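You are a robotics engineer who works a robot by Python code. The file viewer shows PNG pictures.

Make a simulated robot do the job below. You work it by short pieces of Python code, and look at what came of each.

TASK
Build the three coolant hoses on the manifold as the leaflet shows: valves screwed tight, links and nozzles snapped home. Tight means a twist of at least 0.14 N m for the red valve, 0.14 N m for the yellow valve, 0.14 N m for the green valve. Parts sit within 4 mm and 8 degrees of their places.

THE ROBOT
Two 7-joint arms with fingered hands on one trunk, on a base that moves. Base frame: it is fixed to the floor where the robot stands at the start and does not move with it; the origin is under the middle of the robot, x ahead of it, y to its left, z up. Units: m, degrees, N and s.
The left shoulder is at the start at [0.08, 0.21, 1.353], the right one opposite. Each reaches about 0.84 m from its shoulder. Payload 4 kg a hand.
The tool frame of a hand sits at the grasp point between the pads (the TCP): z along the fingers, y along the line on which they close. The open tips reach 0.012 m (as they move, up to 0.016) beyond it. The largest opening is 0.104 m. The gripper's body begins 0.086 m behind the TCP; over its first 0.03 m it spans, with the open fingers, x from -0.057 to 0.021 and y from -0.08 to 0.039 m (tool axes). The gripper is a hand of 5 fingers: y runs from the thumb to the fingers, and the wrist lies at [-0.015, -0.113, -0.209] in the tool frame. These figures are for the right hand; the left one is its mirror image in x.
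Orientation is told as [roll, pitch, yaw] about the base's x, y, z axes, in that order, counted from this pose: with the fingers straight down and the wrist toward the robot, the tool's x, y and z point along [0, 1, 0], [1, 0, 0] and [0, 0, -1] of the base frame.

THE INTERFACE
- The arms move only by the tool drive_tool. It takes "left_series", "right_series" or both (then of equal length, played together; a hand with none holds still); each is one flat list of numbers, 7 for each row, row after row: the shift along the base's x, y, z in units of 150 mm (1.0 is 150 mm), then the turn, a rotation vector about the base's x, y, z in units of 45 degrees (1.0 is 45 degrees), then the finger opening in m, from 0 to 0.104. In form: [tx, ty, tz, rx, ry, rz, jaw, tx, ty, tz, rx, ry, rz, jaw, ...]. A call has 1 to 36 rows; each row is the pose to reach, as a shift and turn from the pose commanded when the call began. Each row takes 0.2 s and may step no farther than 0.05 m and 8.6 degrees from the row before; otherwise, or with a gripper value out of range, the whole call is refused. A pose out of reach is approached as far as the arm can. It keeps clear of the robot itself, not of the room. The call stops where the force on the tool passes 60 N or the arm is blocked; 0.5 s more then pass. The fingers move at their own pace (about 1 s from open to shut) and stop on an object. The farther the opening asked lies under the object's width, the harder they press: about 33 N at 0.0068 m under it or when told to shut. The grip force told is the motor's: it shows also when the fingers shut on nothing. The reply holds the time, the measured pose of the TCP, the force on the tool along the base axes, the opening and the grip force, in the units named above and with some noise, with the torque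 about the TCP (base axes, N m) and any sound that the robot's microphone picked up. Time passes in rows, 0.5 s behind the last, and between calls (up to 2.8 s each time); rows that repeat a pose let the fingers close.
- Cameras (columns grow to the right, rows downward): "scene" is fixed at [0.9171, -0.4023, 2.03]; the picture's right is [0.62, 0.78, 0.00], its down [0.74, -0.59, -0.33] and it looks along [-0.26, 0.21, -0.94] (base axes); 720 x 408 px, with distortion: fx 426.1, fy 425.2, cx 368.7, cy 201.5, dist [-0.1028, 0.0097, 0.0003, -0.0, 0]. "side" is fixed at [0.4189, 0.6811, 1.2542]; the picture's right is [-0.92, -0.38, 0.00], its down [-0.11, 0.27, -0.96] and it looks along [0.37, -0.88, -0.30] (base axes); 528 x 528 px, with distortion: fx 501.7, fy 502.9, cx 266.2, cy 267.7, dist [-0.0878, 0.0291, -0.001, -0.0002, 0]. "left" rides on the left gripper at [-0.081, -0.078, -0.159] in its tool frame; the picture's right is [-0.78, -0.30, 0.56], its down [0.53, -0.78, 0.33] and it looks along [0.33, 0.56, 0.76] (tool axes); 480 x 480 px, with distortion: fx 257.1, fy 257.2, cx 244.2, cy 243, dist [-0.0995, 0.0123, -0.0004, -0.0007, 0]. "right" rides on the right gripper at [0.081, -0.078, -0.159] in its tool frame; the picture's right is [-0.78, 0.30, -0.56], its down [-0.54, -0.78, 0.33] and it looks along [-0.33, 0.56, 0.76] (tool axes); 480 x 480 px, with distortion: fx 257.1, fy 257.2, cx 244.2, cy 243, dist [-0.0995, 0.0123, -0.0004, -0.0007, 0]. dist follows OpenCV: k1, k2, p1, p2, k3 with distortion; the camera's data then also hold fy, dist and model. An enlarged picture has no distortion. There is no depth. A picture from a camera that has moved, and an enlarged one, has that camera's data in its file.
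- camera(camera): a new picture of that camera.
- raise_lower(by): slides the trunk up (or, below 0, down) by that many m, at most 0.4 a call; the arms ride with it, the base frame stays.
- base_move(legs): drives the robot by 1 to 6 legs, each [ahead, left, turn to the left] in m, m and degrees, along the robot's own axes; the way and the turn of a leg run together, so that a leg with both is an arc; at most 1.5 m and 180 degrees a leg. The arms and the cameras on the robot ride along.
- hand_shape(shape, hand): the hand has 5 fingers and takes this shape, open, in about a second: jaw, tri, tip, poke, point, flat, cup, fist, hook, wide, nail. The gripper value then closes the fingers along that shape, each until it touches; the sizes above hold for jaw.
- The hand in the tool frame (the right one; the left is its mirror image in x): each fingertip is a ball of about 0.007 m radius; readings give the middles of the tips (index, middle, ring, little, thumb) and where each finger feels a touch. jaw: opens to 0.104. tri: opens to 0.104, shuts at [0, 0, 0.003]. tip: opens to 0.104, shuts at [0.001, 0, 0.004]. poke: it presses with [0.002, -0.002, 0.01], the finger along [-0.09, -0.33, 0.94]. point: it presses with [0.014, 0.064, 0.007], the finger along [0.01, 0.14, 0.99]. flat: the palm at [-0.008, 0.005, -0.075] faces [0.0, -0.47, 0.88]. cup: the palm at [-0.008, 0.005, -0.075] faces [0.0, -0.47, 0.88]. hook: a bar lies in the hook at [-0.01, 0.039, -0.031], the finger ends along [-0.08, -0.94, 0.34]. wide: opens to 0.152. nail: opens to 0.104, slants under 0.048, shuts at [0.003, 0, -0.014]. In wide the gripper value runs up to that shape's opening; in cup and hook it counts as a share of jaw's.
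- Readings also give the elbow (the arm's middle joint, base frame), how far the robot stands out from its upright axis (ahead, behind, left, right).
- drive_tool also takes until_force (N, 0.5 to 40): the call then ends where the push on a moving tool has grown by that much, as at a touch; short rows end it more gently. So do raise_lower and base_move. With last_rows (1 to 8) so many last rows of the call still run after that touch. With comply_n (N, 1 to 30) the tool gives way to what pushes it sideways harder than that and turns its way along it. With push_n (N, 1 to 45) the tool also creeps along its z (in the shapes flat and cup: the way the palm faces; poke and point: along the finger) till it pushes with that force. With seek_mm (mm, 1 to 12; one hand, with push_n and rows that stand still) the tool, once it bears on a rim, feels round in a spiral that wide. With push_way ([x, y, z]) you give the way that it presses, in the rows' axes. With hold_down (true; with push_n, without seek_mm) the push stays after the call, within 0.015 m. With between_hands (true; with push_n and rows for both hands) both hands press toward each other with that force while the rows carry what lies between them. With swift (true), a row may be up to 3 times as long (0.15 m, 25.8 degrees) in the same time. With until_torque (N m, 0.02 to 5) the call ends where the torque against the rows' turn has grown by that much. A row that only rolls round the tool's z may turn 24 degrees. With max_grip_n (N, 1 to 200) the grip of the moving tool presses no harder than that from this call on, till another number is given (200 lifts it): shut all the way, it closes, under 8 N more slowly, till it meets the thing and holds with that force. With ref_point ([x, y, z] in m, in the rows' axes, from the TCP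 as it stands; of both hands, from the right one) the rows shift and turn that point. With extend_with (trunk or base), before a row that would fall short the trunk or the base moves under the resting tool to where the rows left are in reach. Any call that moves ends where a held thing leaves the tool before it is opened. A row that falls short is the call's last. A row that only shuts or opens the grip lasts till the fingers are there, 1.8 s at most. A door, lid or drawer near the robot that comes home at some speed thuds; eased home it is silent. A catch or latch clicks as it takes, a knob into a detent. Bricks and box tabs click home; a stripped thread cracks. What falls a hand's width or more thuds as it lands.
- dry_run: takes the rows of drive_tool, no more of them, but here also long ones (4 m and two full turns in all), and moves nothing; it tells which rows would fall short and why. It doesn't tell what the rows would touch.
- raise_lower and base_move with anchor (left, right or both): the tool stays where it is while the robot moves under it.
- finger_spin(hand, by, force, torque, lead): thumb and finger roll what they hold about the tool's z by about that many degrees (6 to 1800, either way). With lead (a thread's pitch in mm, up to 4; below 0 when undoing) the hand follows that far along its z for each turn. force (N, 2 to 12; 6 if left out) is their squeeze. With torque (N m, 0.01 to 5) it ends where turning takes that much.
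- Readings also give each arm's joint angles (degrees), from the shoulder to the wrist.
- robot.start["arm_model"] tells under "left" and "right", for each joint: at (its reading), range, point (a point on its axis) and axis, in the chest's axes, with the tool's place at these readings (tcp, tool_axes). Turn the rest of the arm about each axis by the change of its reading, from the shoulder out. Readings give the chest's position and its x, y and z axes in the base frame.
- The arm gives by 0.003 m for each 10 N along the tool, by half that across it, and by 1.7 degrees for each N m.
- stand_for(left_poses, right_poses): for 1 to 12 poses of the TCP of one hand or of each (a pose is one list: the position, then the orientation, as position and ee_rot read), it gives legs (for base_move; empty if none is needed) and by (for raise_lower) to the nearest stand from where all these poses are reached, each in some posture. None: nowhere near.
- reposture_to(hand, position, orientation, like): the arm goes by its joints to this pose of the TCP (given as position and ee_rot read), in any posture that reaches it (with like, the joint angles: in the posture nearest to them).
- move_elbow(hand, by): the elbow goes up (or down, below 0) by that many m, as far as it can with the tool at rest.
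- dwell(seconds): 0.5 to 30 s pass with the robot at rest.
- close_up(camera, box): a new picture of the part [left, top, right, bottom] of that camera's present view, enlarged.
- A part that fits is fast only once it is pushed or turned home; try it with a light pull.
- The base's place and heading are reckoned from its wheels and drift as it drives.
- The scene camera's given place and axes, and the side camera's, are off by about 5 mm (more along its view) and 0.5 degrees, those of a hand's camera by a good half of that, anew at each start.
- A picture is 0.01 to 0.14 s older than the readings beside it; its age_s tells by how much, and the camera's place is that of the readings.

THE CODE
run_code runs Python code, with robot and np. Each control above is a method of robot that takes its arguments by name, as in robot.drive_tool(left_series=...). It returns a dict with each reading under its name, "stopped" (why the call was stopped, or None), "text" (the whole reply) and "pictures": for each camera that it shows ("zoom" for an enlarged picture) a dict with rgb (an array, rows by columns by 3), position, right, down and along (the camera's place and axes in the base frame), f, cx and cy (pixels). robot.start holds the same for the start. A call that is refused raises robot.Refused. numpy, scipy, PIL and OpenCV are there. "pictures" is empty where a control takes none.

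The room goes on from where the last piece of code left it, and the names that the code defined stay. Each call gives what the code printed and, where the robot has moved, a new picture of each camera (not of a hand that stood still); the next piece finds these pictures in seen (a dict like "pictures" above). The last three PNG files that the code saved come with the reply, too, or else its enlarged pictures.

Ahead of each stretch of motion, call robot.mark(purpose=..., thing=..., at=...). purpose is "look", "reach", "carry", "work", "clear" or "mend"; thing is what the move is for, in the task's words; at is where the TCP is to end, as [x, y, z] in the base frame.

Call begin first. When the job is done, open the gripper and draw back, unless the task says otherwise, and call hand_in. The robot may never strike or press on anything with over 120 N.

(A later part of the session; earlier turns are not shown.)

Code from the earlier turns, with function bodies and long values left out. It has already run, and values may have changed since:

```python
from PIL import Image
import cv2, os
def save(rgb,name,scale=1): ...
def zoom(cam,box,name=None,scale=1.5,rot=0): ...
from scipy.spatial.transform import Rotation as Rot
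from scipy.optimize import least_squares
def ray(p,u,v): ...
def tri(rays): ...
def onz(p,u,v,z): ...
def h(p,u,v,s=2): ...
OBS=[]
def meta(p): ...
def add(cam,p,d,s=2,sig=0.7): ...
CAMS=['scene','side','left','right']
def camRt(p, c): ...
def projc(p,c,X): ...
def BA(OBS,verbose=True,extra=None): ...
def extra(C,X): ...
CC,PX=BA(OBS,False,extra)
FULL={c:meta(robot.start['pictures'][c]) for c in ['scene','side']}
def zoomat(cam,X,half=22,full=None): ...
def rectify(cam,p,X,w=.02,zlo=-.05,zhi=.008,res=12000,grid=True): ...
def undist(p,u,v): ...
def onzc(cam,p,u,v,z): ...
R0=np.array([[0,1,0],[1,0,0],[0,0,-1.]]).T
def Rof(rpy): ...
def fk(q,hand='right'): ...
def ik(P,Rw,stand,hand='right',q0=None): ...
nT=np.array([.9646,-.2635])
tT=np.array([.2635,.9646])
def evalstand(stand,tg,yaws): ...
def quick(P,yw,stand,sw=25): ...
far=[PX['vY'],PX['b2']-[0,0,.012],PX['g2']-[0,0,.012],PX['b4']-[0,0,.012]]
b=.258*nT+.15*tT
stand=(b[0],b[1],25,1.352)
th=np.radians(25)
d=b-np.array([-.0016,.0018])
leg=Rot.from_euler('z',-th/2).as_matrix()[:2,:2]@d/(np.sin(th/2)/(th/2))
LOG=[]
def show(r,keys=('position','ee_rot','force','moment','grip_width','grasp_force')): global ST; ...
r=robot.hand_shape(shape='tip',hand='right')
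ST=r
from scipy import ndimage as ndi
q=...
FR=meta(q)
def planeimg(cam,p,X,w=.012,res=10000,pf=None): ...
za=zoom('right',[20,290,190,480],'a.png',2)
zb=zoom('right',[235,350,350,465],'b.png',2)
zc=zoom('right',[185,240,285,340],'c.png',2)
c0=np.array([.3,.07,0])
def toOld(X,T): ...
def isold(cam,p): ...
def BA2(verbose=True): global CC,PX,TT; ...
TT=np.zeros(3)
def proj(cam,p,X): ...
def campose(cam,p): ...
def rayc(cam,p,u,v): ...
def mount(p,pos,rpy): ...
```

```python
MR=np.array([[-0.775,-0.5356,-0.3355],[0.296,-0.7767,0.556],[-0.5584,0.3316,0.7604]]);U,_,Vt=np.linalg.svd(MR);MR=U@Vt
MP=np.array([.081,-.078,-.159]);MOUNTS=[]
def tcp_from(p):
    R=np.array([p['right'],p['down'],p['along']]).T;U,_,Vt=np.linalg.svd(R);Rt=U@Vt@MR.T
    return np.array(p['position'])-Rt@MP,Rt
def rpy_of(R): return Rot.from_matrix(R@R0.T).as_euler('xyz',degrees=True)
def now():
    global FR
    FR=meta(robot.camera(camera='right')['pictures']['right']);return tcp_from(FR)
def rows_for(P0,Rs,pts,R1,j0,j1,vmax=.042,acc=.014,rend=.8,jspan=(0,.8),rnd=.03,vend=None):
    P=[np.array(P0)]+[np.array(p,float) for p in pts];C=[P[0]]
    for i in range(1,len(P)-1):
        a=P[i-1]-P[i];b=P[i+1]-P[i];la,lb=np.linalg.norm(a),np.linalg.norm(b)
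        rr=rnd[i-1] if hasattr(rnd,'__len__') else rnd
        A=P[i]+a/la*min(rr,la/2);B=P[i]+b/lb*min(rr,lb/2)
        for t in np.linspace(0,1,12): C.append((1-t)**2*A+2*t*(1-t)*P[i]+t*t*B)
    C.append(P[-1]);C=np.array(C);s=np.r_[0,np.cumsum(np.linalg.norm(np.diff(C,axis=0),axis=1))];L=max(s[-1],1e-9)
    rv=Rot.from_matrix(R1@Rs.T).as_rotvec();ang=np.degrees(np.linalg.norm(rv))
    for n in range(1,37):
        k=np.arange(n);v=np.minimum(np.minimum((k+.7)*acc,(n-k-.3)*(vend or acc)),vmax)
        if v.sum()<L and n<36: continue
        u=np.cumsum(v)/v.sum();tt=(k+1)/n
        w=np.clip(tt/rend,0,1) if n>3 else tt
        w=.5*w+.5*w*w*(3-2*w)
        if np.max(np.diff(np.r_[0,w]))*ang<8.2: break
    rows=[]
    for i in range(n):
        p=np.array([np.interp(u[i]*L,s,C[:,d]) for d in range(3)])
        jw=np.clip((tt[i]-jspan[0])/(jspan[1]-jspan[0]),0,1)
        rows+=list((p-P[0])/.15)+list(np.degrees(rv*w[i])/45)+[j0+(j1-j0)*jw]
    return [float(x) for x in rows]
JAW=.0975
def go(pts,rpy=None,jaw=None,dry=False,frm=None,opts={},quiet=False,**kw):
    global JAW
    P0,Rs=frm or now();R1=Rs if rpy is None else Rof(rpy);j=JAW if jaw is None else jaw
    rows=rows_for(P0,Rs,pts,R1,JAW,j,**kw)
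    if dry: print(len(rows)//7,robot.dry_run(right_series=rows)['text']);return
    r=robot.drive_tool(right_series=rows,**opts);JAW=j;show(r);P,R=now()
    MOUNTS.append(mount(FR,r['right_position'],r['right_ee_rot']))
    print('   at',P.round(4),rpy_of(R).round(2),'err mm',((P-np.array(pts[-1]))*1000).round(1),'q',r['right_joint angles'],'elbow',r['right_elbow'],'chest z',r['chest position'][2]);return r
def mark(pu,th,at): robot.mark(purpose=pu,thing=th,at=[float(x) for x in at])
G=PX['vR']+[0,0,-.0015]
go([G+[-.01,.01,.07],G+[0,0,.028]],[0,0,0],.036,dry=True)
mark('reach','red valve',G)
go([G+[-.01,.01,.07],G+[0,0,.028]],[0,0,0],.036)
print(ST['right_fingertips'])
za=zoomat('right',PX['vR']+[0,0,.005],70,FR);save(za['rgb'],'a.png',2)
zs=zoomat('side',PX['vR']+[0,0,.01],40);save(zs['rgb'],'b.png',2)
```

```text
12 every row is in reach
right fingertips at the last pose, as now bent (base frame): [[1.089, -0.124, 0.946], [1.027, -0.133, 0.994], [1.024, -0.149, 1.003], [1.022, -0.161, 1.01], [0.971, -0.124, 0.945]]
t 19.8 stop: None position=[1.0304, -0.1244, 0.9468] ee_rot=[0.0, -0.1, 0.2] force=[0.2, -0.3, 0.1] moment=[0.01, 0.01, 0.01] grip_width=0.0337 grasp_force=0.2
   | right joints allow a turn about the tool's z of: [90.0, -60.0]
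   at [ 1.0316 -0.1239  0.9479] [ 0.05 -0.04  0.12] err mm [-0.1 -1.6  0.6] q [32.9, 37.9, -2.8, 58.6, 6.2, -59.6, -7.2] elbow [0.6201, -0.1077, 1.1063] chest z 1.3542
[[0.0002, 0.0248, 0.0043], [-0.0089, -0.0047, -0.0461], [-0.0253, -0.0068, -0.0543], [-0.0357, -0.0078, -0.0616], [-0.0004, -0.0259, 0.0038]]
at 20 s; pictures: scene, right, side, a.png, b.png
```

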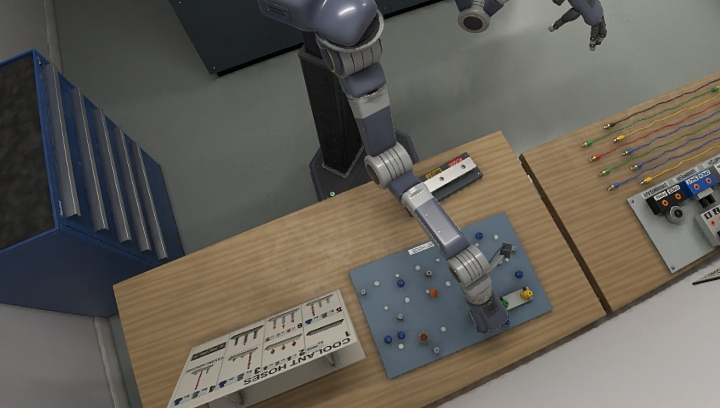

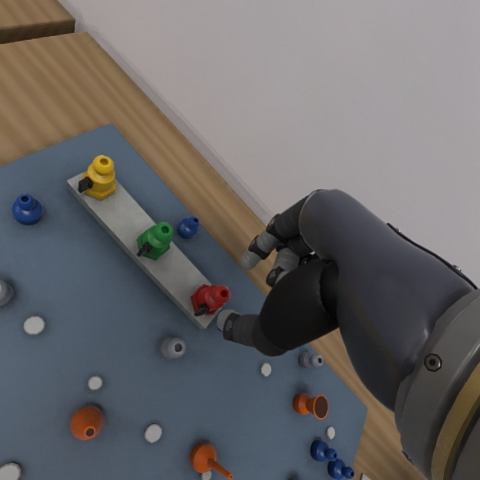

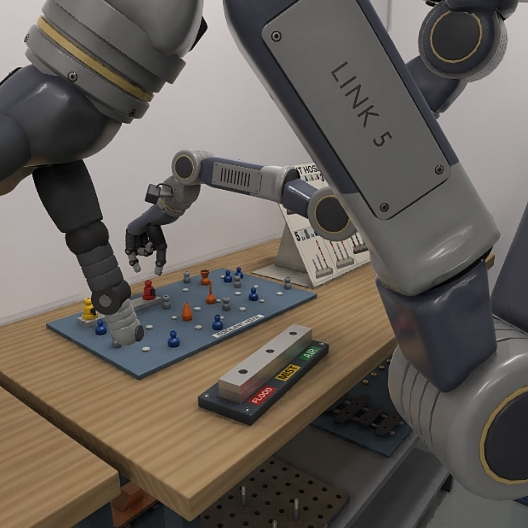

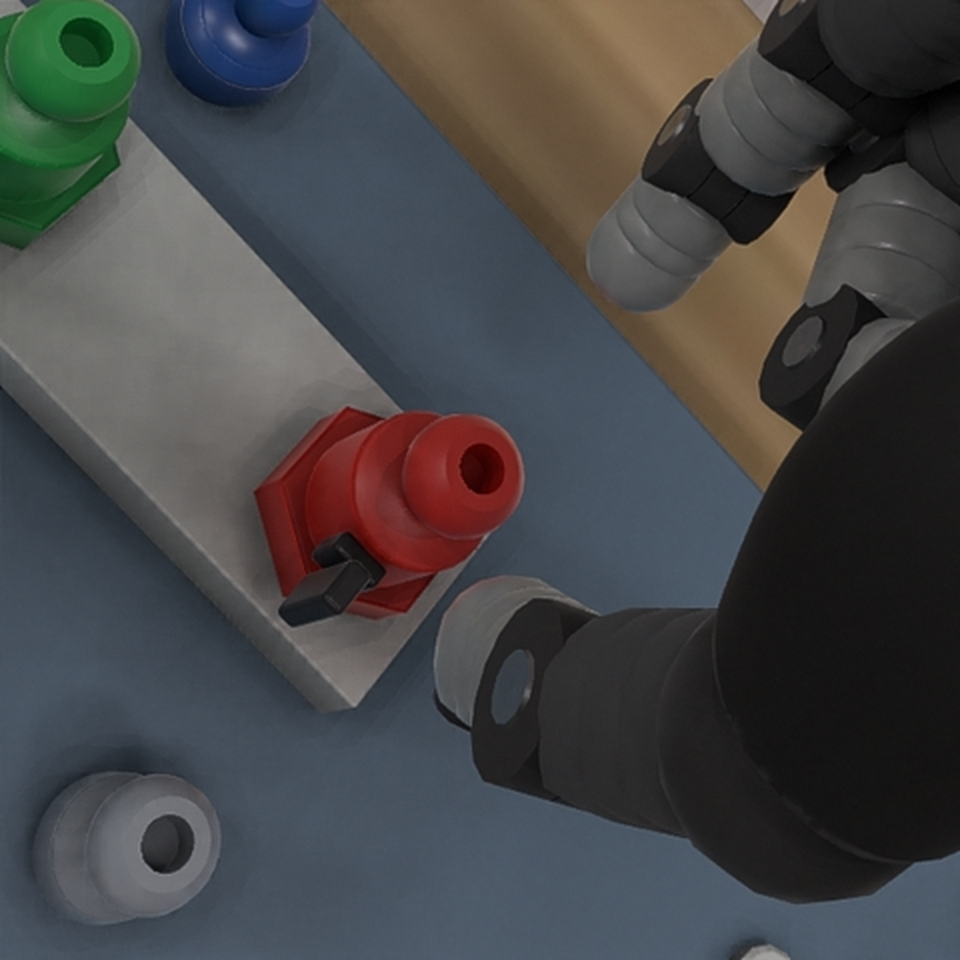

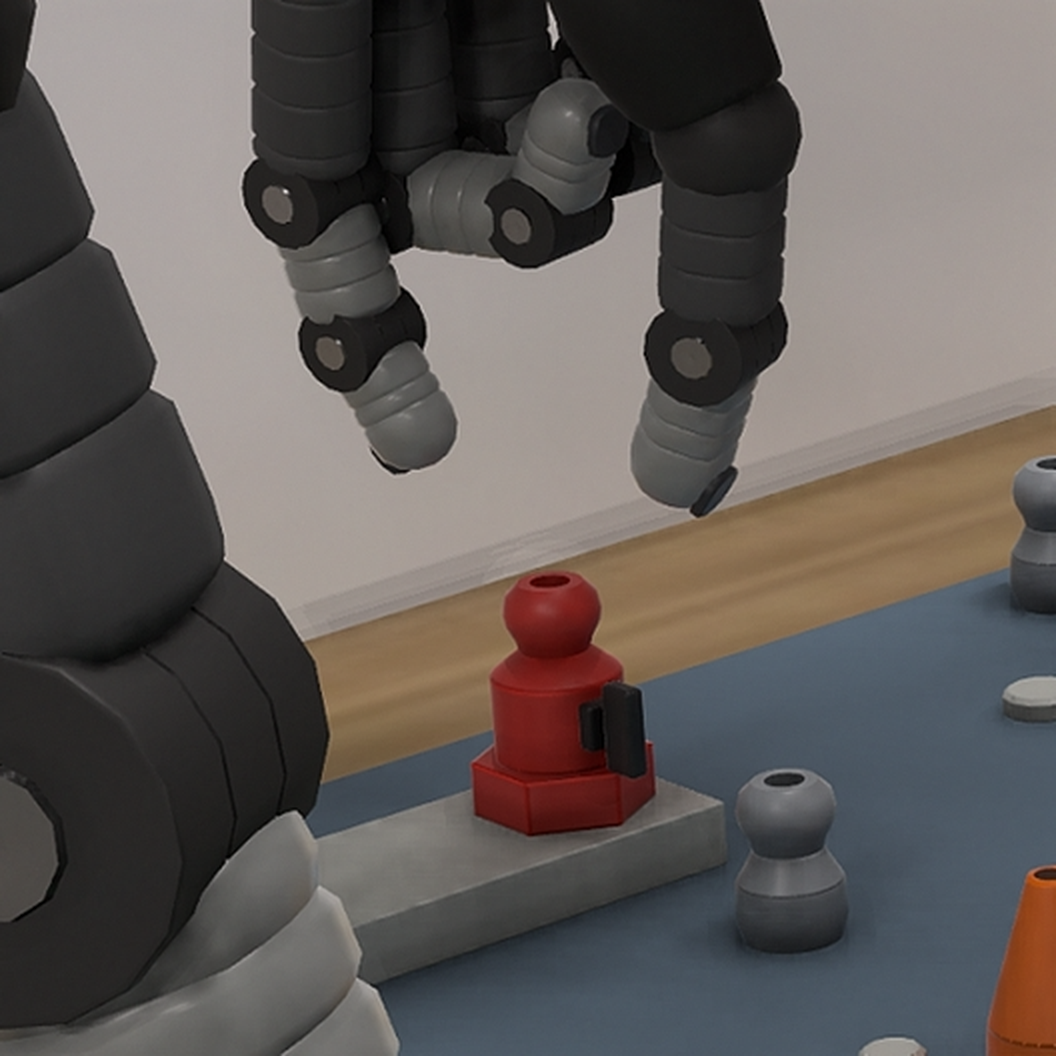

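```python
RAD={'v':.0032,'g':.0032,'b':.0024,'h':.007,'nC':.0025,'nF':.0105}
def findcircle(cam,p,X,rad,search=.004,res=10000):
    w=rad+search+.004
    im=planeimg(cam,p,X,w,res,lambda G:proj(cam,p,G)).astype('float32');g=im.max(2)
    g=np.log(ndi.gaussian_filter(g,1.5)+10);gy,gx=np.gradient(g);n=g.shape[0];c=(n-1)/2;r=rad*res
    th=np.linspace(0,2*np.pi,48,endpoint=False);cs,sn=np.cos(th),np.sin(th)
    S=int(search*res);o=np.arange(-S,S+1,1.0);best=None
    YY,XX=np.meshgrid(o,o,indexing='ij')
    def score(yy,xx,r):
        co=[c+yy[...,None]+r*sn,c+xx[...,None]+r*cs]
        d=ndi.map_coordinates(gx,co,order=1)*cs+ndi.map_coordinates(gy,co,order=1)*sn
        return (np.sign(d)*np.sqrt(np.abs(d))).mean(-1)
    sc=score(YY,XX,r);i=np.unravel_index(sc.argmax(),sc.shape);y0,x0=YY[i],XX[i]
    f=np.arange(-3,3.01,.25);Y2,X2=np.meshgrid(f+y0,f+x0,indexing='ij')
    for rr in r+np.arange(-2,2.1,1):
        s2=score(Y2,X2,rr);j=np.unravel_index(s2.argmax(),s2.shape)
        if best is None or s2[j]>best[0]: best=(s2[j],Y2[j],X2[j],rr)
    s,y,x,rr=best;Xn=np.array(X)+np.array([-y,-x,0])/res
    vis=np.ascontiguousarray(im.astype('uint8'));cv2.circle(vis,(int((c+x)*16),int((c+y)*16)),int(rr*16),(255,255,0),1,cv2.LINE_AA,4)
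    return Xn,s,cv2.resize(vis,(160,160))
def observe(names,cam='right',half=40,store=True,search=.003,minscore=.13):
    vs=[];out={}
    for n in names:
        full=FR if cam=='right' else FULL[cam]
        u,v=proj(cam,full,PX[n]);W,H={'scene':(720,408),'side':(528,528)}.get(cam,(480,480))
        if not(12<u<W-12 and 12<v<H-12): print(n,'out');continue
        z=zoomat(cam,PX[n],half if cam=='right' else 30,full)
        Xn,s,vis=findcircle(cam,z,PX[n],RAD.get(n,RAD.get(n[0])),search)
        cv2.putText(vis,n,(2,14),0,.5,(255,255,255),1);vs.append(vis);out[n]=Xn
        print(n,((Xn-PX[n])*1000).round(2)[:2],round(s,2),end=' | ')
        if store and s>minscore: u,v=proj(cam,z,Xn);OBS.append((cam,n,meta(z),u,v,1.0 if cam=='right' else .5))
    print()
    if vs: save(np.hstack(vs),'f.png')
    return out
def zoomat(cam,X,half=22,full=None):
    p=full or (FR if cam=='right' else FULL[cam])
    u,v=proj(cam,p,X)
    W,H={'scene':(720,408),'side':(528,528)}.get(cam,(480,480));hw=half*W/H
    u=np.clip(u,hw,W-hw);v=np.clip(v,half,H-half)
    return robot.close_up(camera=cam,box=[float(b) for b in [u-hw,v-half,u+hw,v+half]])['pictures']['zoom']
observe(['vR','vG','vY','b1','b2','g1','g2','nC','nF','b3'])
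BA2()
P,R=now()
tips=np.array(ST['right_fingertips'])[[0,4]]@R.T+P
print('right',proj('right',za,tips)*2+.5,'side',proj('side',zs,tips)*2+.5)
print(MOUNTS)
```

```text
vR [ 1.98 -1.88] 0.3 | vG [ 2.28 -1.45] 0.33 | vY [ 2.2 -1.2] 0.29 | b1 [ 1.92 -1.  ] 0.43 | b2 [ 2.42 -1.67] 0.43 | g1 [ 1.82 -1.77] 0.42 | g2 [ 2.48 -2.7 ] 0.47 | nC [ 1.43 -1.6 ] 0.49 | nF [ 2.18 -2.6 ] 0.43 | b3 [ 1.8  -3.07] 0.44 | 
T [-0.0016 -0.0044  0.0021] right [-0.3  5.3  0.2] [0.16 0.17 0.2 ] sd [1.2 1.3 1.6] [0.05 0.06 0.07]
[('si', 0.5), ('si', 0.7), ('si', 0.6), ('si', 1.0), ('sc', 0.2), ('sc', 0.4), ('sc', 1.1), ('sc', 0.6), ('le', 0.9), ('ri', 1.0), ('ri', 0.2), ('ri', 0.3), ('ri', 0.6), ('ri', 0.6), ('ri', 0.3), ('ri', 0.2), ('ri', 0.3), ('ri', 0.2), ('ri', 0.3), ('ri', 0.1), ('ri', 0.6), ('ri', 0.1), ('ri', 0.4), ('ri', 1.2)]
{'b1': [1.0229, 0.0362, 0.8987], 'b2': [1.0905, -0.0806, 0.8989], 'b3': [0.9426, -0.3182, 0.8988], 'b4': [0.9296, -0.3512, 0.8988], 'b5': [0.8374, -0.2319, 0.8988], 'b6': [0.8374, -0.069, 0.8988], 'b7': [0.8733, 0.0242, 0.8987], 'g1': [0.9808, -0.1157, 0.8989], 'g2': [1.0275, -0.2724, 0.8989], 'g3': [0.904, -0.2902, 0.8989], 'g4': [0.8647, -0.1577, 0.8988], 'g5': [0.9612, 0.0126, 0.8988], 'g6': [0.9608, 0.0688, 0.8988], 'g7': [0.7936, -0.3254, 0.8988], 'hG': [0.6743, -0.0296, 0.9082], 'hR': [0.6958, 0.1188, 0.9082], 'hY': [0.6851, 0.0446, 0.9082], 'nC': [0.9118, -0.0823, 0.9058], 'nF': [0.9818, -0.2785, 0.9049], 'nN': [0.9122, -0.1797, 0.9225], 'vG': [1.0513, -0.0592, 0.922], 'vR': [1.0303, -0.1259, 0.922], 'vY': [1.0725, 0.0075, 0.922]}
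sd vR [0.0012 0.0011 0.0018] hR [0.0012 0.0011 0.0018] scale 0.1499 0.14
right [[628.4902673  237.31191364]
 [497.11201038 629.24731204]] side [[395.98306442 436.69648712]
 [664.76544681 470.88308201]]
[(array([[-0.7759327 , -0.53419008, -0.33564296],
       [ 0.29546655, -0.77784854,  0.55470395],
       [-0.55738516,  0.3311429 ,  0.7612693 ]]), array([ 0.08146863, -0.07653655, -0.16023383]))]
at 20 s; pictures: f.png
```

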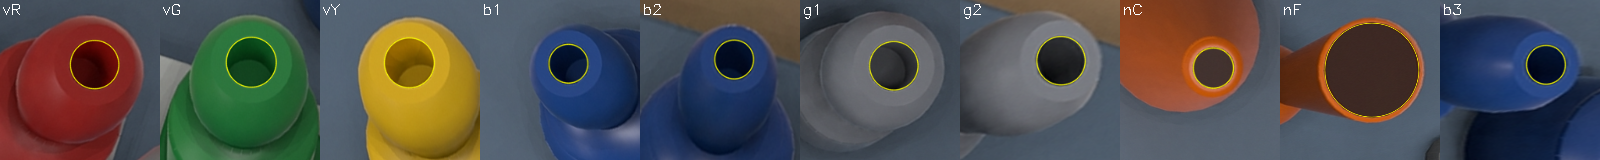

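```python
def arcfit(p,c,r,a0,a1,s=2,srch=10):
    g=ndi.gaussian_filter(np.asarray(p['rgb']).astype(float),(.8,.8,0));c=(np.array(c)+.5)/s-.5;r=r/s
    pts=[]
    for a in np.radians(np.linspace(a0,a1,40)):
        rr=np.arange(r-srch/s,r+srch/s,.1);x=c[0]+rr*np.cos(a);y=c[1]+rr*np.sin(a)
        v=np.stack([ndi.map_coordinates(g[...,k],[y,x],order=3) for k in range(3)],-1);d=np.linalg.norm(np.gradient(v,axis=0),axis=1);i=d.argmax();pts.append((x[i],y[i]))
    pts=np.array(pts);f=least_squares(lambda x:np.linalg.norm(pts-x[:2],axis=1)-x[2],[*c,r],loss='cauchy',f_scale=.3)
    return f.x,pts
fits=[(za,(640,258),53,30,215),(zs,(412,426),45,-40,100),(zs,(412,426),45,140,160),(zs,(682,457),50,90,200)]
A=np.ascontiguousarray(cv2.resize(za['rgb'],None,fx=2,fy=2,interpolation=cv2.INTER_CUBIC));B=np.ascontiguousarray(cv2.resize(zs['rgb'],None,fx=2,fy=2,interpolation=cv2.INTER_CUBIC))
FT=[]
for (p,c,r,a0,a1),im,cam,k in zip([fits[0],fits[1],fits[3]],[A,B,B],['right','side','side'],[0,0,1]):
    x,pts=arcfit(p,c,r,a0,a1);Rc,t=campose(cam,p);dist=(tips[k]-t)@Rc[:,2];print(x[:2]*2+.5,'radius mm',x[2]/p['f']*dist*1000);FT.append(x)
    cv2.circle(im,(int((x[0]*2+.5)*16),int((x[1]*2+.5)*16)),int(x[2]*32),(255,255,0),1,cv2.LINE_AA,4)
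save(np.hstack([A[130:430,520:820],B[300:600,300:800]]),'a.png',2)
for l in LOG: print(l['right_fingertips'])
```

```text
[641.75557717 255.21884227] radius mm 6.872590770440363
[412.79206602 425.43775927] radius mm 6.993696640786064
[680.59665831 456.2294551 ] radius mm 8.02690002537604
[[0.0002, 0.0248, 0.0043], [-0.0089, -0.0047, -0.0461], [-0.0253, -0.0068, -0.0543], [-0.0357, -0.0078, -0.0616], [-0.0004, -0.0259, 0.0038]]
at 20 s; pictures: a.png
```

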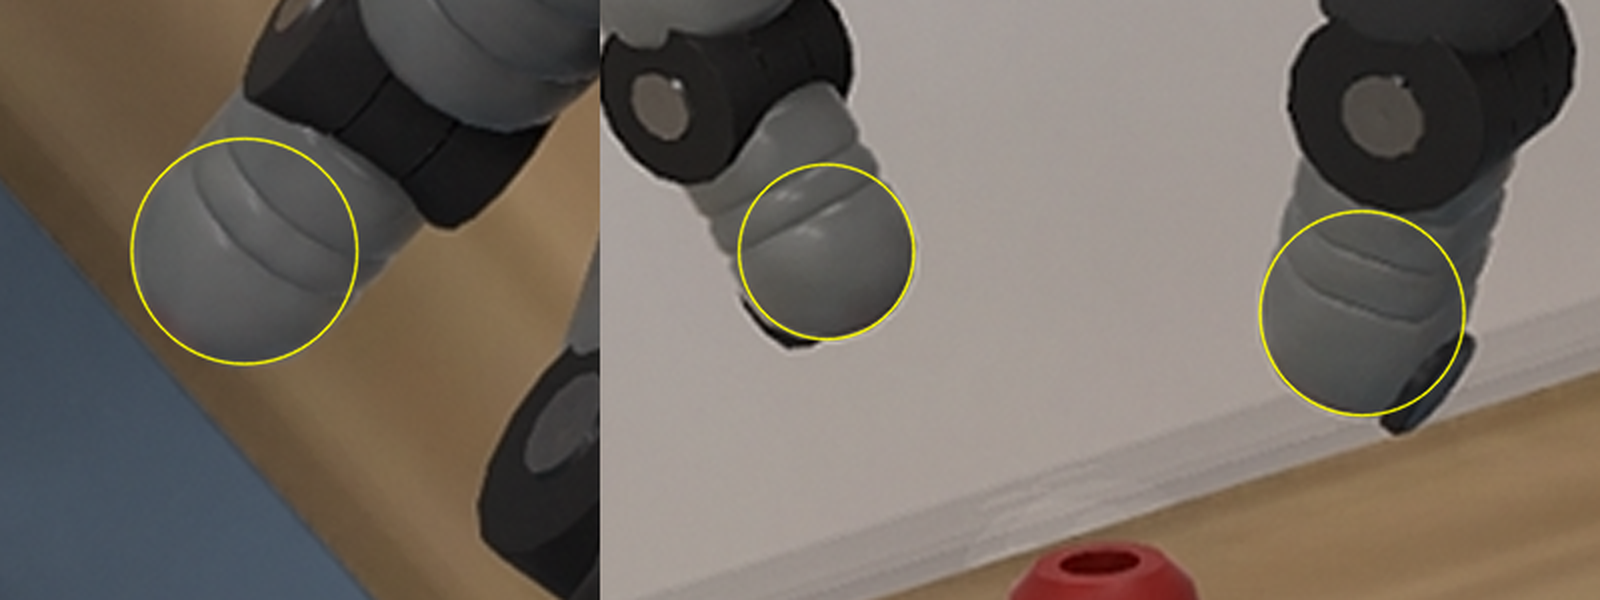

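```python
def pkey(p): return tuple(np.round(np.array(p['position'])/.0006).astype(int))
POSES=[]
def pid(p):
    for i,q in enumerate(POSES):
        if np.linalg.norm(np.array(q['position'])-p['position'])<.0008 and np.linalg.norm(np.array(q['along'])-p['along'])<.003: return i
    POSES.append(meta(p));return len(POSES)-1
TIPOBS=[]  # cam, pic, hand-cam pic of that pose, tool point, u, v, sigma px
tt=np.array([[0,.0249,.0041],[0,-.0259,.0038]])
TIPOBS+=[('right',meta(za),FR,tt[0],*FT[0][:2],1.5),('side',meta(zs),FR,tt[0],*FT[1][:2],1.2),('side',meta(zs),FR,tt[1],*FT[2][:2],1.2)]
DP={}
def BA3(verbose=True):
    global CC,PX,TT,DP
    names=sorted({o[1] for o in OBS});groups={}
    for o in OBS: groups.setdefault((o[0],tuple(o[2]['position']),tuple(o[2]['along']),o[2]['cx'],o[2]['cy'],o[2]['f']),[]).append(o)
    G=[(g[0][0],g[0][2],[names.index(o[1]) for o in g],np.array([[o[3],o[4]] for o in g]),np.array([[o[5]] for o in g]),pid(g[0][2]) if g[0][0] in('left','right') else None) for g in groups.values()]
    TI=[(t,pid(t[2]),tcp_from(t[2])) for t in TIPOBS];npz=len(POSES);nn=len(names)
    cen=[tcp_from(q)[0] for q in POSES]
    x0=np.concatenate([np.concatenate([CC[c] for c in CAMS]),TT]+[PX[n] for n in names]+[DP.get(i,np.zeros(6)) for i in range(npz)])
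    def unpack(x): return {c:x[6*i:6*i+6] for i,c in enumerate(CAMS)},x[24:27],x[27:27+3*nn].reshape(-1,3),x[27+3*nn:].reshape(-1,6)
    def errs(C,T,X,D):
        for cam,p,ns,uv,s,i in G:
            Y=X[ns]
            if isold(cam,p): Y=toOld(Y,T)
            if i is not None: Y=Y-D[i,:3]-np.cross(D[i,3:],Y-cen[i])
            yield cam,(projc(p,C[cam],Y)-uv),s
        for (cam,p,hp,pt,u,v,s),i,(P,R) in TI:
            Y=P+R@pt
            if cam!='right': Y=toOld(Y+D[i,:3]+np.cross(D[i,3:],Y-P),T)
            yield 'T'+cam,(projc(p,C[cam],Y)-[u,v]),s
    def res(x):
        C,T,X,D=unpack(x);r=[(e/s).ravel() for cam,e,s in errs(C,T,X,D)]
        for c in CAMS:
            k=1 if c in('scene','side') else .55
            r+=[C[c][:3]/(np.array([.003,.003,.005])*k),C[c][3:]/(np.radians(.35)*k)]
        for g in 'bgvh':
            zs=X[[i for i,n in enumerate(names) if n[0]==g and len(n)==2],2];r.append((zs-zs.mean())/.0002)
        r+=[T/np.array([.01,.01,.02]),np.array(extra(C,dict(zip(names,X))))/3,(D/([.001]*3+[np.radians(.12)]*3)).ravel()]
        return np.concatenate(r)
    s=least_squares(res,x0,loss='soft_l1',f_scale=2,x_scale=.001,max_nfev=25)
    CC,TT,X,D=unpack(s.x);PX.update(dict(zip(names,X)));DP=dict(enumerate(D))
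    sd=np.sqrt(np.diag(np.linalg.inv(s.jac.T@s.jac)))
    if verbose:
        print('T',TT.round(4),'right',(CC['right'][:3]*1000).round(1),np.degrees(CC['right'][3:]).round(2),'sd',(sd[18:21]*1000).round(1),np.degrees(sd[21:24]).round(2))
        print([(cam[:3],round(float(np.abs(e).max()),1)) for cam,e,s_ in errs(CC,TT,X,D)])
        for i in range(npz): print('pose',i,cen[i].round(3),(D[i,:3]*1000).round(1),np.degrees(D[i,3:]).round(2))
        print({n:PX[n].round(4).tolist() for n in names})
BA3()
```

```text
T [-0.0011 -0.0036  0.0011] right [-1.   3.   2.7] [ 0.07 -0.    0.16] sd [0.5 0.4 0.8] [0.1  0.1  0.11]
[('sid', 0.5), ('sid', 0.6), ('sid', 0.5), ('sid', 0.9), ('sce', 0.2), ('sce', 0.4), ('sce', 0.5), ('sce', 0.5), ('lef', 0.9), ('rig', 0.8), ('rig', 0.3), ('rig', 0.2), ('rig', 0.5), ('rig', 0.4), ('rig', 0.4), ('rig', 0.2), ('rig', 0.2), ('rig', 0.2), ('rig', 0.1), ('rig', 0.1), ('rig', 0.4), ('rig', 0.1), ('rig', 0.3), ('rig', 0.3), ('Tri', 0.3), ('Tsi', 1.1), ('Tsi', 1.8)]
pose 0 [0.502 0.253 1.144] [-0.2 -0.2  0.2] [ 0.02 -0.02 -0.01]
pose 1 [ 0.45  -0.196  1.151] [-0.2  0.1  0.5] [-0.03 -0.06 -0.01]
pose 2 [0.784 0.083 1.151] [ 0.5 -0.5  0.2] [ 0.01 -0.    0.02]
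pose 3 [ 1.032 -0.124  0.948] [-0.6  0.4 -0.8] [ 0.06  0.02 -0.02]
{'b1': [1.0248, 0.0381, 0.8961], 'b2': [1.0924, -0.0787, 0.8962], 'b3': [0.9445, -0.3164, 0.8961], 'b4': [0.9316, -0.3496, 0.8961], 'b5': [0.8393, -0.2305, 0.8961], 'b6': [0.8392, -0.0675, 0.8961], 'b7': [0.8751, 0.0259, 0.8961], 'g1': [0.9826, -0.114, 0.8962], 'g2': [1.0293, -0.2703, 0.8962], 'g3': [0.9059, -0.2887, 0.8963], 'g4': [0.8666, -0.1562, 0.8962], 'g5': [0.963, 0.0144, 0.8962], 'g6': [0.9625, 0.0706, 0.8962], 'g7': [0.7955, -0.3239, 0.8961], 'hG': [0.676, -0.0281, 0.9059], 'hR': [0.6973, 0.1204, 0.9058], 'hY': [0.6867, 0.0461, 0.9058], 'nC': [0.9135, -0.0806, 0.9032], 'nF': [0.9837, -0.2767, 0.9021], 'nN': [0.9142, -0.1781, 0.9199], 'vG': [1.0532, -0.0574, 0.9193], 'vR': [1.0322, -0.1241, 0.9193], 'vY': [1.0745, 0.0094, 0.9193]}
at 20 s; pictures: none, as the robot has not moved
```

```python
def grip(j,n=None,rows=1,**o):
    global JAW
    if n: o['max_grip_n']=n
    r=robot.drive_tool(right_series=[0,0,0,0,0,0,j]*rows,**o);JAW=j;show(r);print('   tips',[r['right_fingertips'][i] for i in(0,4)]);return r
G=PX['vR']-DP[3][:3]+[0,-.0003,-.0055+.004]
mark('reach','red valve',G)
go([G],jaw=.028,acc=.008)
grip(0,20)
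P,R=now()
za=zoomat('right',P-[0,0,.012],45);zs=zoomat('side',P-[0,0,.01],30)
save(za['rgb'],'a.png',1.5);save(zs['rgb'],'b.png',1.5)
```

```text
t 21.1 stop: None position=[1.0306, -0.1259, 0.918] ee_rot=[0.1, 0.0, 0.2] force=[-1.3, 0.0, -0.1] moment=[0.03, -0.01, -0.01] grip_width=0.0277 grasp_force=0.0
   | right joints allow a turn about the tool's z of: [80.0, -60.0]
   at [ 1.0314 -0.1252  0.9189] [0.1  0.01 0.13] err mm [-1.4 -0.4  0.4] q [32.8, 37.4, -2.7, 53.9, 6.5, -54.4, -7.9] elbow [0.6183, -0.1087, 1.105] chest z 1.3542
t 22.6 stop: None position=[1.0319, -0.125, 0.9173] ee_rot=[0.0, -0.1, 0.2] force=[0.0, 0.4, 0.0] moment=[0.04, 0.04, 0.02] grip_width=0.0103 grasp_force=20.0
   | right_mean force: [-0.05, 0.19, 0.11]
   | right_touch: [[0.0009, 0.0069, 0.0038], -, -, -, [0.0007, -0.0081, 0.0035]]
   | right joints allow a turn about the tool's z of: [80.0, -60.0]
   tips [[0.001, 0.0105, 0.0037], [-0.0002, -0.013, 0.0022]]
at 23 s; pictures: scene, right, side, a.png, b.png
```

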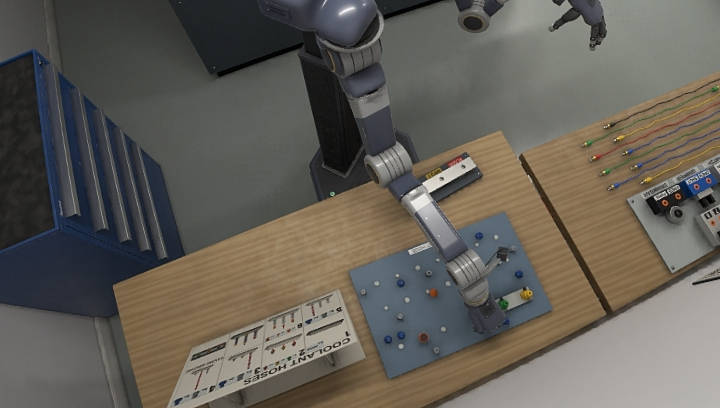

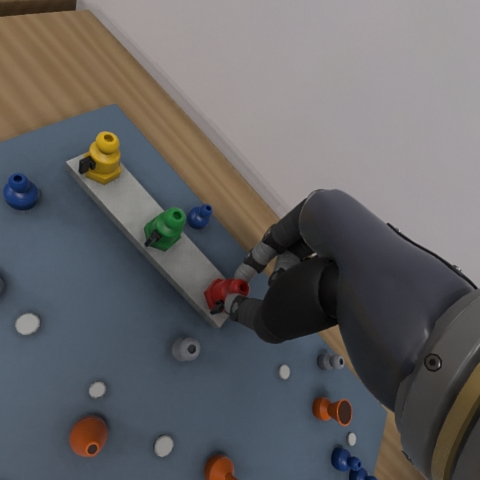

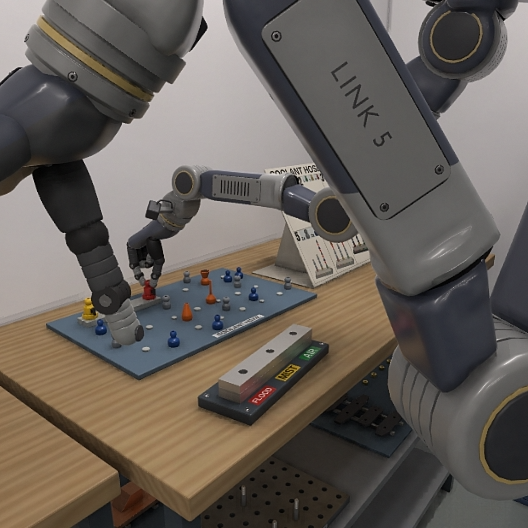

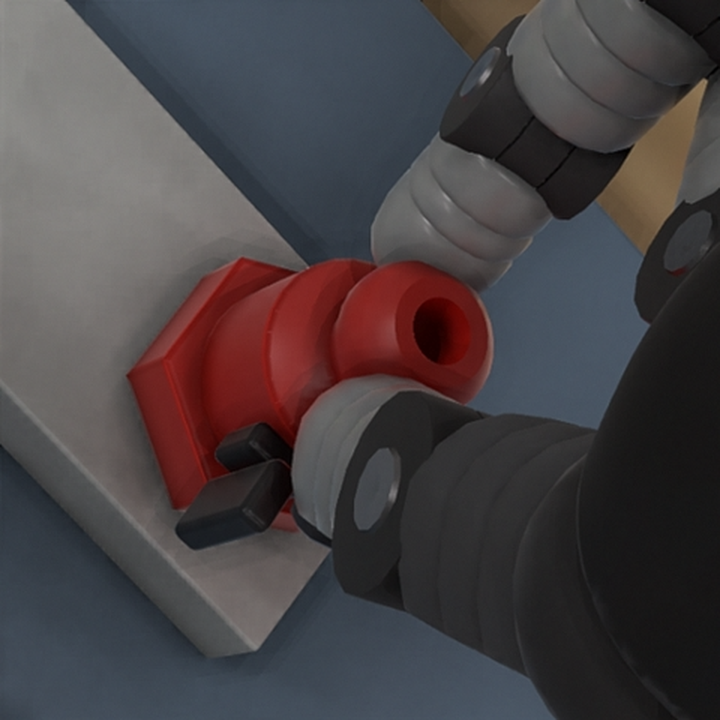

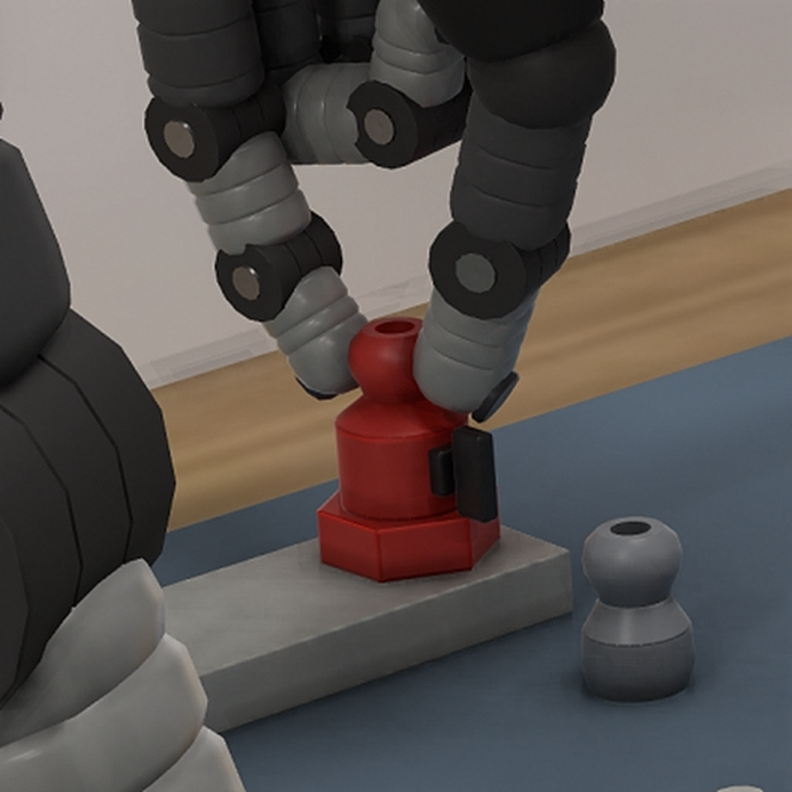

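```python
P,R=now();off=np.array([.0008,-.0006,0])
Xn,s,vis=findcircle('right',za,P+R@np.array([.0008,-.0006,-.0012]),.0032);print('top in tool',(R.T@(Xn-P)*1000).round(1),s)
R1=Rof([0,0,25]);H=PX['hR']-R1@off+[0,0,.058]
pts=[P+[0,0,.075],H+[0,0,.035],H]
go(pts,[0,0,25],dry=True,rnd=[.04,.03])
mark('carry','red valve',H-[0,0,.015])
go(pts,[0,0,25],rnd=[.04,.03],acc=.011)
P,R=now()
za=zoomat('right',P-[0,0,.035],50);zs=zoomat('side',P-[0,0,.025],40)
save(za['rgb'],'a.png',1.5);save(zs['rgb'],'b.png',1.5)
print(ST.get('right_touch'))
```

```text
top in tool [-0.5 -0.  -1.2] 0.22524683292763167
15 every row is in reach
right fingertips at the last pose, as now bent (base frame): [[0.708, 0.124, 0.96], [0.698, 0.11, 1.016], [0.702, 0.093, 1.024], [0.706, 0.083, 1.03], [0.686, 0.113, 0.961]]
t 26.9 stop: None position=[0.6983, 0.1206, 0.9649] ee_rot=[-0.1, -0.1, 25.1] force=[0.3, 0.3, 0.1] moment=[0.0, -0.03, -0.01] grip_width=0.0097 grasp_force=20.0
   | right_touch: [[0.0016, 0.0081, 0.0039], -, -, -, [0.0002, -0.007, 0.0028]]
   | right joints allow a turn about the tool's z of: [60.0, -240.0]
   at [0.6986 0.1212 0.9661] [1.000e-02 1.000e-02 2.513e+01] err mm [0.4 1.3 2.3] q [11.6, -12.3, -26.7, 118.6, -13.5, -71.1, 12.2] elbow [0.3754, -0.1097, 1.0666] chest z 1.3543
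[[0.0016, 0.0081, 0.0039], None, None, None, [0.0002, -0.007, 0.0028]]
at 27 s; pictures: scene, right, side, a.png, b.png
```

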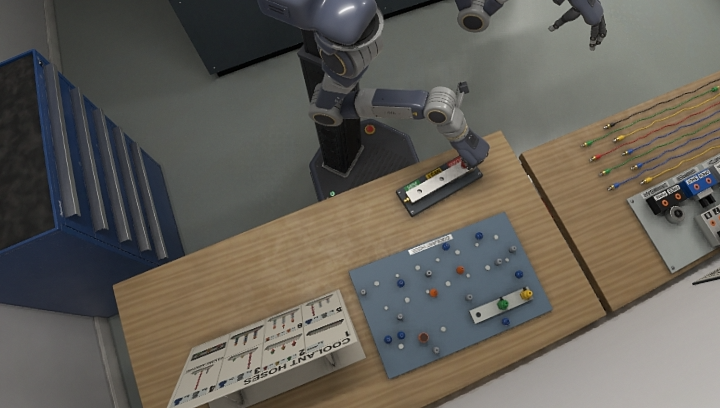

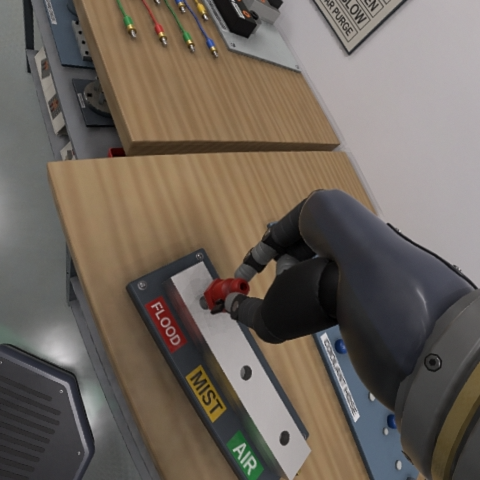

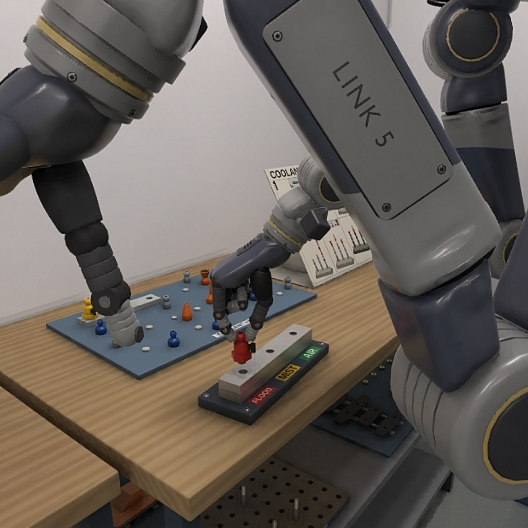

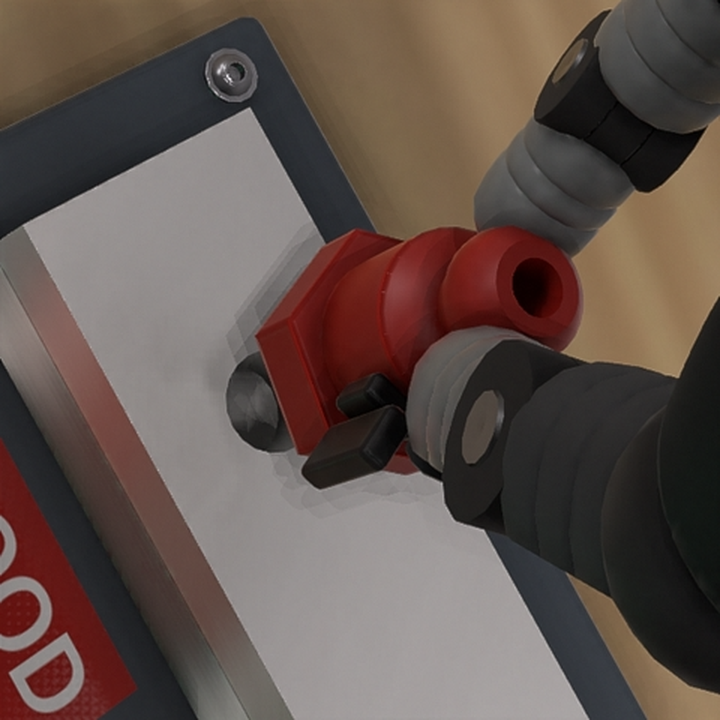

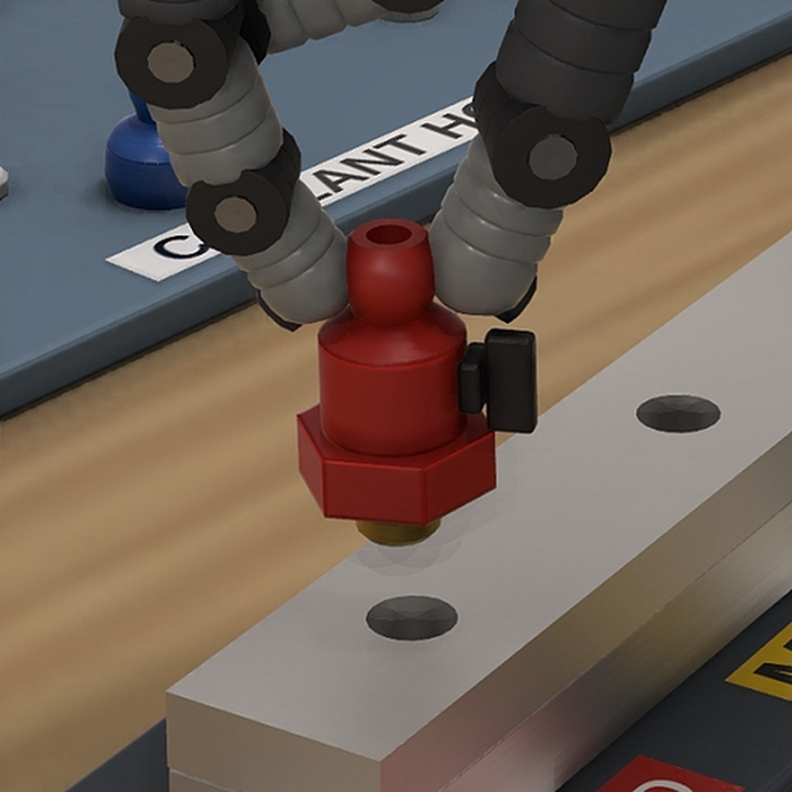

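```python
observe(['hR','hY','hG'],'side')
observe(['hR','hY','hG','b6','g4','b5'])
f1=np.array(Image.open('f.png'))
T0=P+R@np.array([.0005,0,-.0012])
za=zoomat('right',T0,40);zs=zoomat('side',T0,25)
Xa,sa,va=findcircle('right',za,T0,.0032);Xs,ss,vs=findcircle('side',zs,T0,.0032,search=.005);print(sa,ss)
OBS.append(('right','t01',meta(za),*proj('right',za,Xa),.7));OBS.append(('side','t01',meta(zs),*proj('side',zs,Xs),.7));PX['t01']=T0
BA3()
print('offset mm',((PX['t01']-PX['hR'])*1000).round(2))
def rectify(cam,p,X,w=.02,zlo=-.05,zhi=.008,res=12000,grid=True):
    R,t=campose(cam,p);d=np.array(X)-t;d[2]=0;d/=np.linalg.norm(d);e=np.array([d[1],-d[0],0])
    a=np.arange(-w,w,1/res);b=np.arange(zhi,zlo,-1/res)
    G=np.array(X)+a[None,:,None]*e+b[:,None,None]*np.array([0,0,1.])
    uv=proj(cam,p,G).astype('float32')
    im=np.ascontiguousarray(cv2.remap(np.asarray(p['rgb']).astype('uint8'),uv[...,0],uv[...,1],cv2.INTER_CUBIC))
    if grid:
        for k in range(int(zlo*1000),int(zhi*1000)+1):
            y=int(round((zhi-k/1000)*res))
            if k%5==0:
                cv2.line(im,(0,y),(im.shape[1],y),(255,255,255),1) if k%10==0 else cv2.line(im,(0,y),(40,y),(255,255,255),1)
                cv2.putText(im,str(k),(2,y-2),0,.45,(255,255,0),1)
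        for k in range(-int(w*1000),int(w*1000)+1,5):
            x=int(round((k/1000+w)*res));cv2.line(im,(x,0),(x,im.shape[0] if k==0 else 25),(255,255,255),1)
    return im
zs=zoomat('side',P-[0,0,.025],34)
save(rectify('side',zs,PX['t01'],w=.025,zlo=-.07),'a.png');save(np.hstack([f1,va,vs]),'f.png')
```

```text
hR [-0.28 -0.2 ] 0.19 | hY [-0.08 -0.4 ] 0.19 | hG [-0.1 -0.4] 0.19 | 
hR [ 0.6  -0.67] 0.18 | hY [ 0.5  -1.07] 0.25 | hG [ 0.35 -1.5 ] 0.23 | b6 [-3.3  0.8] 0.04 | g4 [-2.03  2.25] 0.03 | b5 [ 1.18 -2.4 ] 0.03 | 
0.3444866947094571 0.2702773050123572
T [-0.0014 -0.0036  0.0014] right [-0.9  3.1  2.7] [ 0.09 -0.01  0.15] sd [0.5 0.4 0.7] [0.1 0.1 0.1]
[('sid', 0.8), ('sid', 0.6), ('sid', 0.5), ('sid', 0.9), ('sce', 0.2), ('sce', 0.4), ('sce', 0.5), ('sce', 0.4), ('lef', 0.9), ('rig', 0.9), ('rig', 0.3), ('rig', 0.3), ('rig', 0.5), ('rig', 0.4), ('rig', 0.4), ('rig', 0.2), ('rig', 0.2), ('rig', 0.2), ('rig', 0.1), ('rig', 0.1), ('rig', 0.4), ('rig', 0.0), ('rig', 0.3), ('rig', 0.3), ('sid', 0.2), ('sid', 0.1), ('sid', 0.1), ('rig', 0.1), ('rig', 0.2), ('rig', 0.1), ('rig', 0.0), ('sid', 0.1), ('Tri', 0.3), ('Tsi', 1.1), ('Tsi', 1.8)]
pose 0 [0.502 0.253 1.144] [-0.2 -0.2  0.2] [ 0.02 -0.02 -0.  ]
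pose 1 [ 0.45  -0.196  1.151] [-0.3  0.1  0.6] [-0.03 -0.06 -0.01]
pose 2 [0.784 0.083 1.151] [ 0.6 -0.7  0.4] [0.01 0.   0.01]
pose 3 [ 1.032 -0.124  0.948] [-0.6  0.3 -0.5] [ 0.06  0.03 -0.04]
pose 4 [0.699 0.121 0.966] [-0.   0.3 -0.7] [ 0.   -0.01  0.05]
{'b1': [1.0248, 0.038, 0.8964], 'b2': [1.0923, -0.0788, 0.8965], 'b3': [0.9445, -0.3164, 0.8964], 'b4': [0.9316, -0.3496, 0.8964], 'b5': [0.8394, -0.2305, 0.8964], 'b6': [0.8394, -0.0677, 0.8964], 'b7': [0.8752, 0.0257, 0.8964], 'g1': [0.9827, -0.1141, 0.8965], 'g2': [1.0293, -0.2704, 0.8965], 'g3': [0.906, -0.2887, 0.8966], 'g4': [0.8667, -0.1563, 0.8965], 'g5': [0.9631, 0.0143, 0.8965], 'g6': [0.9626, 0.0705, 0.8965], 'g7': [0.7956, -0.3239, 0.8964], 'hG': [0.676, -0.0283, 0.9063], 'hR': [0.6974, 0.1202, 0.9062], 'hY': [0.6868, 0.0459, 0.9063], 'nC': [0.9136, -0.0807, 0.9035], 'nF': [0.9837, -0.2767, 0.9024], 'nN': [0.9142, -0.1782, 0.9202], 't01': [0.6999, 0.1211, 0.9659], 'vG': [1.0532, -0.0575, 0.9196], 'vR': [1.0322, -0.1242, 0.9196], 'vY': [1.0744, 0.0092, 0.9196]}
offset mm [ 2.59  0.97 59.63]
at 27 s; pictures: a.png, f.png
```

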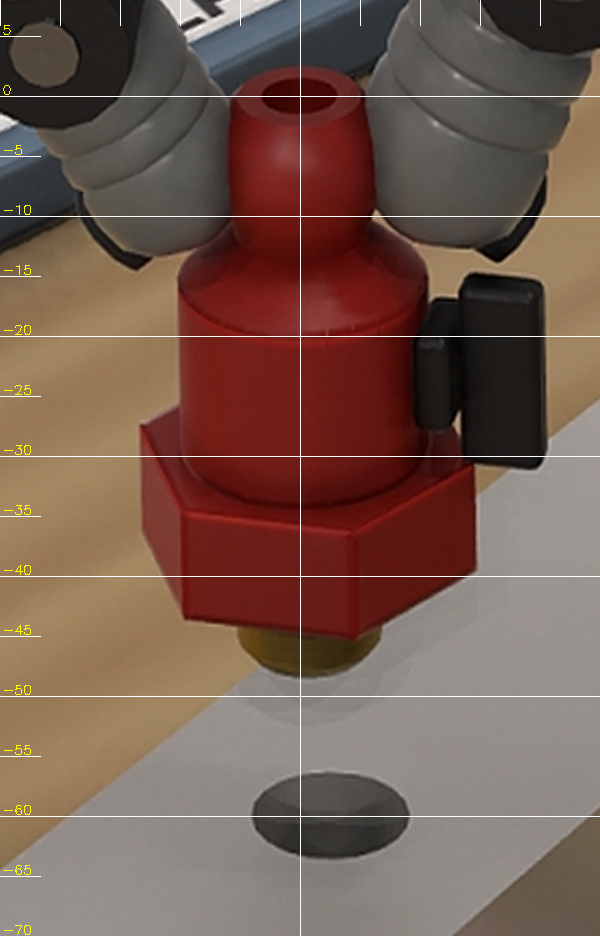

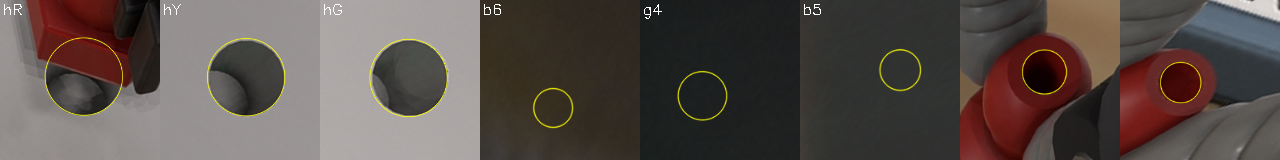

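```python
P,R=now();A=P+[-.0019,-.0006,-.008]
mark('carry','red valve',A-[0,0,.008])
go([A,A-[0,0,.014]],rnd=.002,vmax=.004,acc=.004,opts=dict(until_force=3))
def look(dz=.025,hs=34,zlo=-.06):
    P,R=now()
    za=zoomat('right',P-[0,0,dz*.8],45);zs=zoomat('side',P-[0,0,dz],hs)
    im=rectify('side',zs,P,w=.025,zlo=zlo,zhi=.012)
    save(np.hstack([im,cv2.resize(za['rgb'],(im.shape[0],im.shape[0]),interpolation=cv2.INTER_CUBIC)]),'a.png')
    return za,zs
look()
```

```text
t 28.9 stop: stopped in row 7 (right hand): the force on the tool changed by as much as was asked; the commanded pose now lies on the row's line, as far along as the tool got position=[0.6962, 0.1185, 0.9463] ee_rot=[-0.1, -0.1, 25.1] force=[0.1, 0.9, 0.9] moment=[0.01, -0.05, 0.03] grip_width=0.0097 grasp_force=20.2
   | right_touch: [[0.0016, 0.0072, 0.0037], -, -, -, [0.0017, -0.0082, 0.0029]]
   | right joints allow a turn about the tool's z of: [70.0, -240.0]
   | stopped in row 7 (right hand): the force on the tool changed by as much as was asked; the commanded pose now lies on the row's line, as far along as the tool got
   at [0.6964 0.1188 0.9483] [ 1.000e-02 -7.000e-02  2.517e+01] err mm [-0.3 -1.8  4.2] q [11.6, -14.5, -25.8, 116.5, -13.8, -66.8, 11.9] elbow [0.3652, -0.1121, 1.0669] chest z 1.3543
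at 29 s; pictures: scene, right, side, a.png
```

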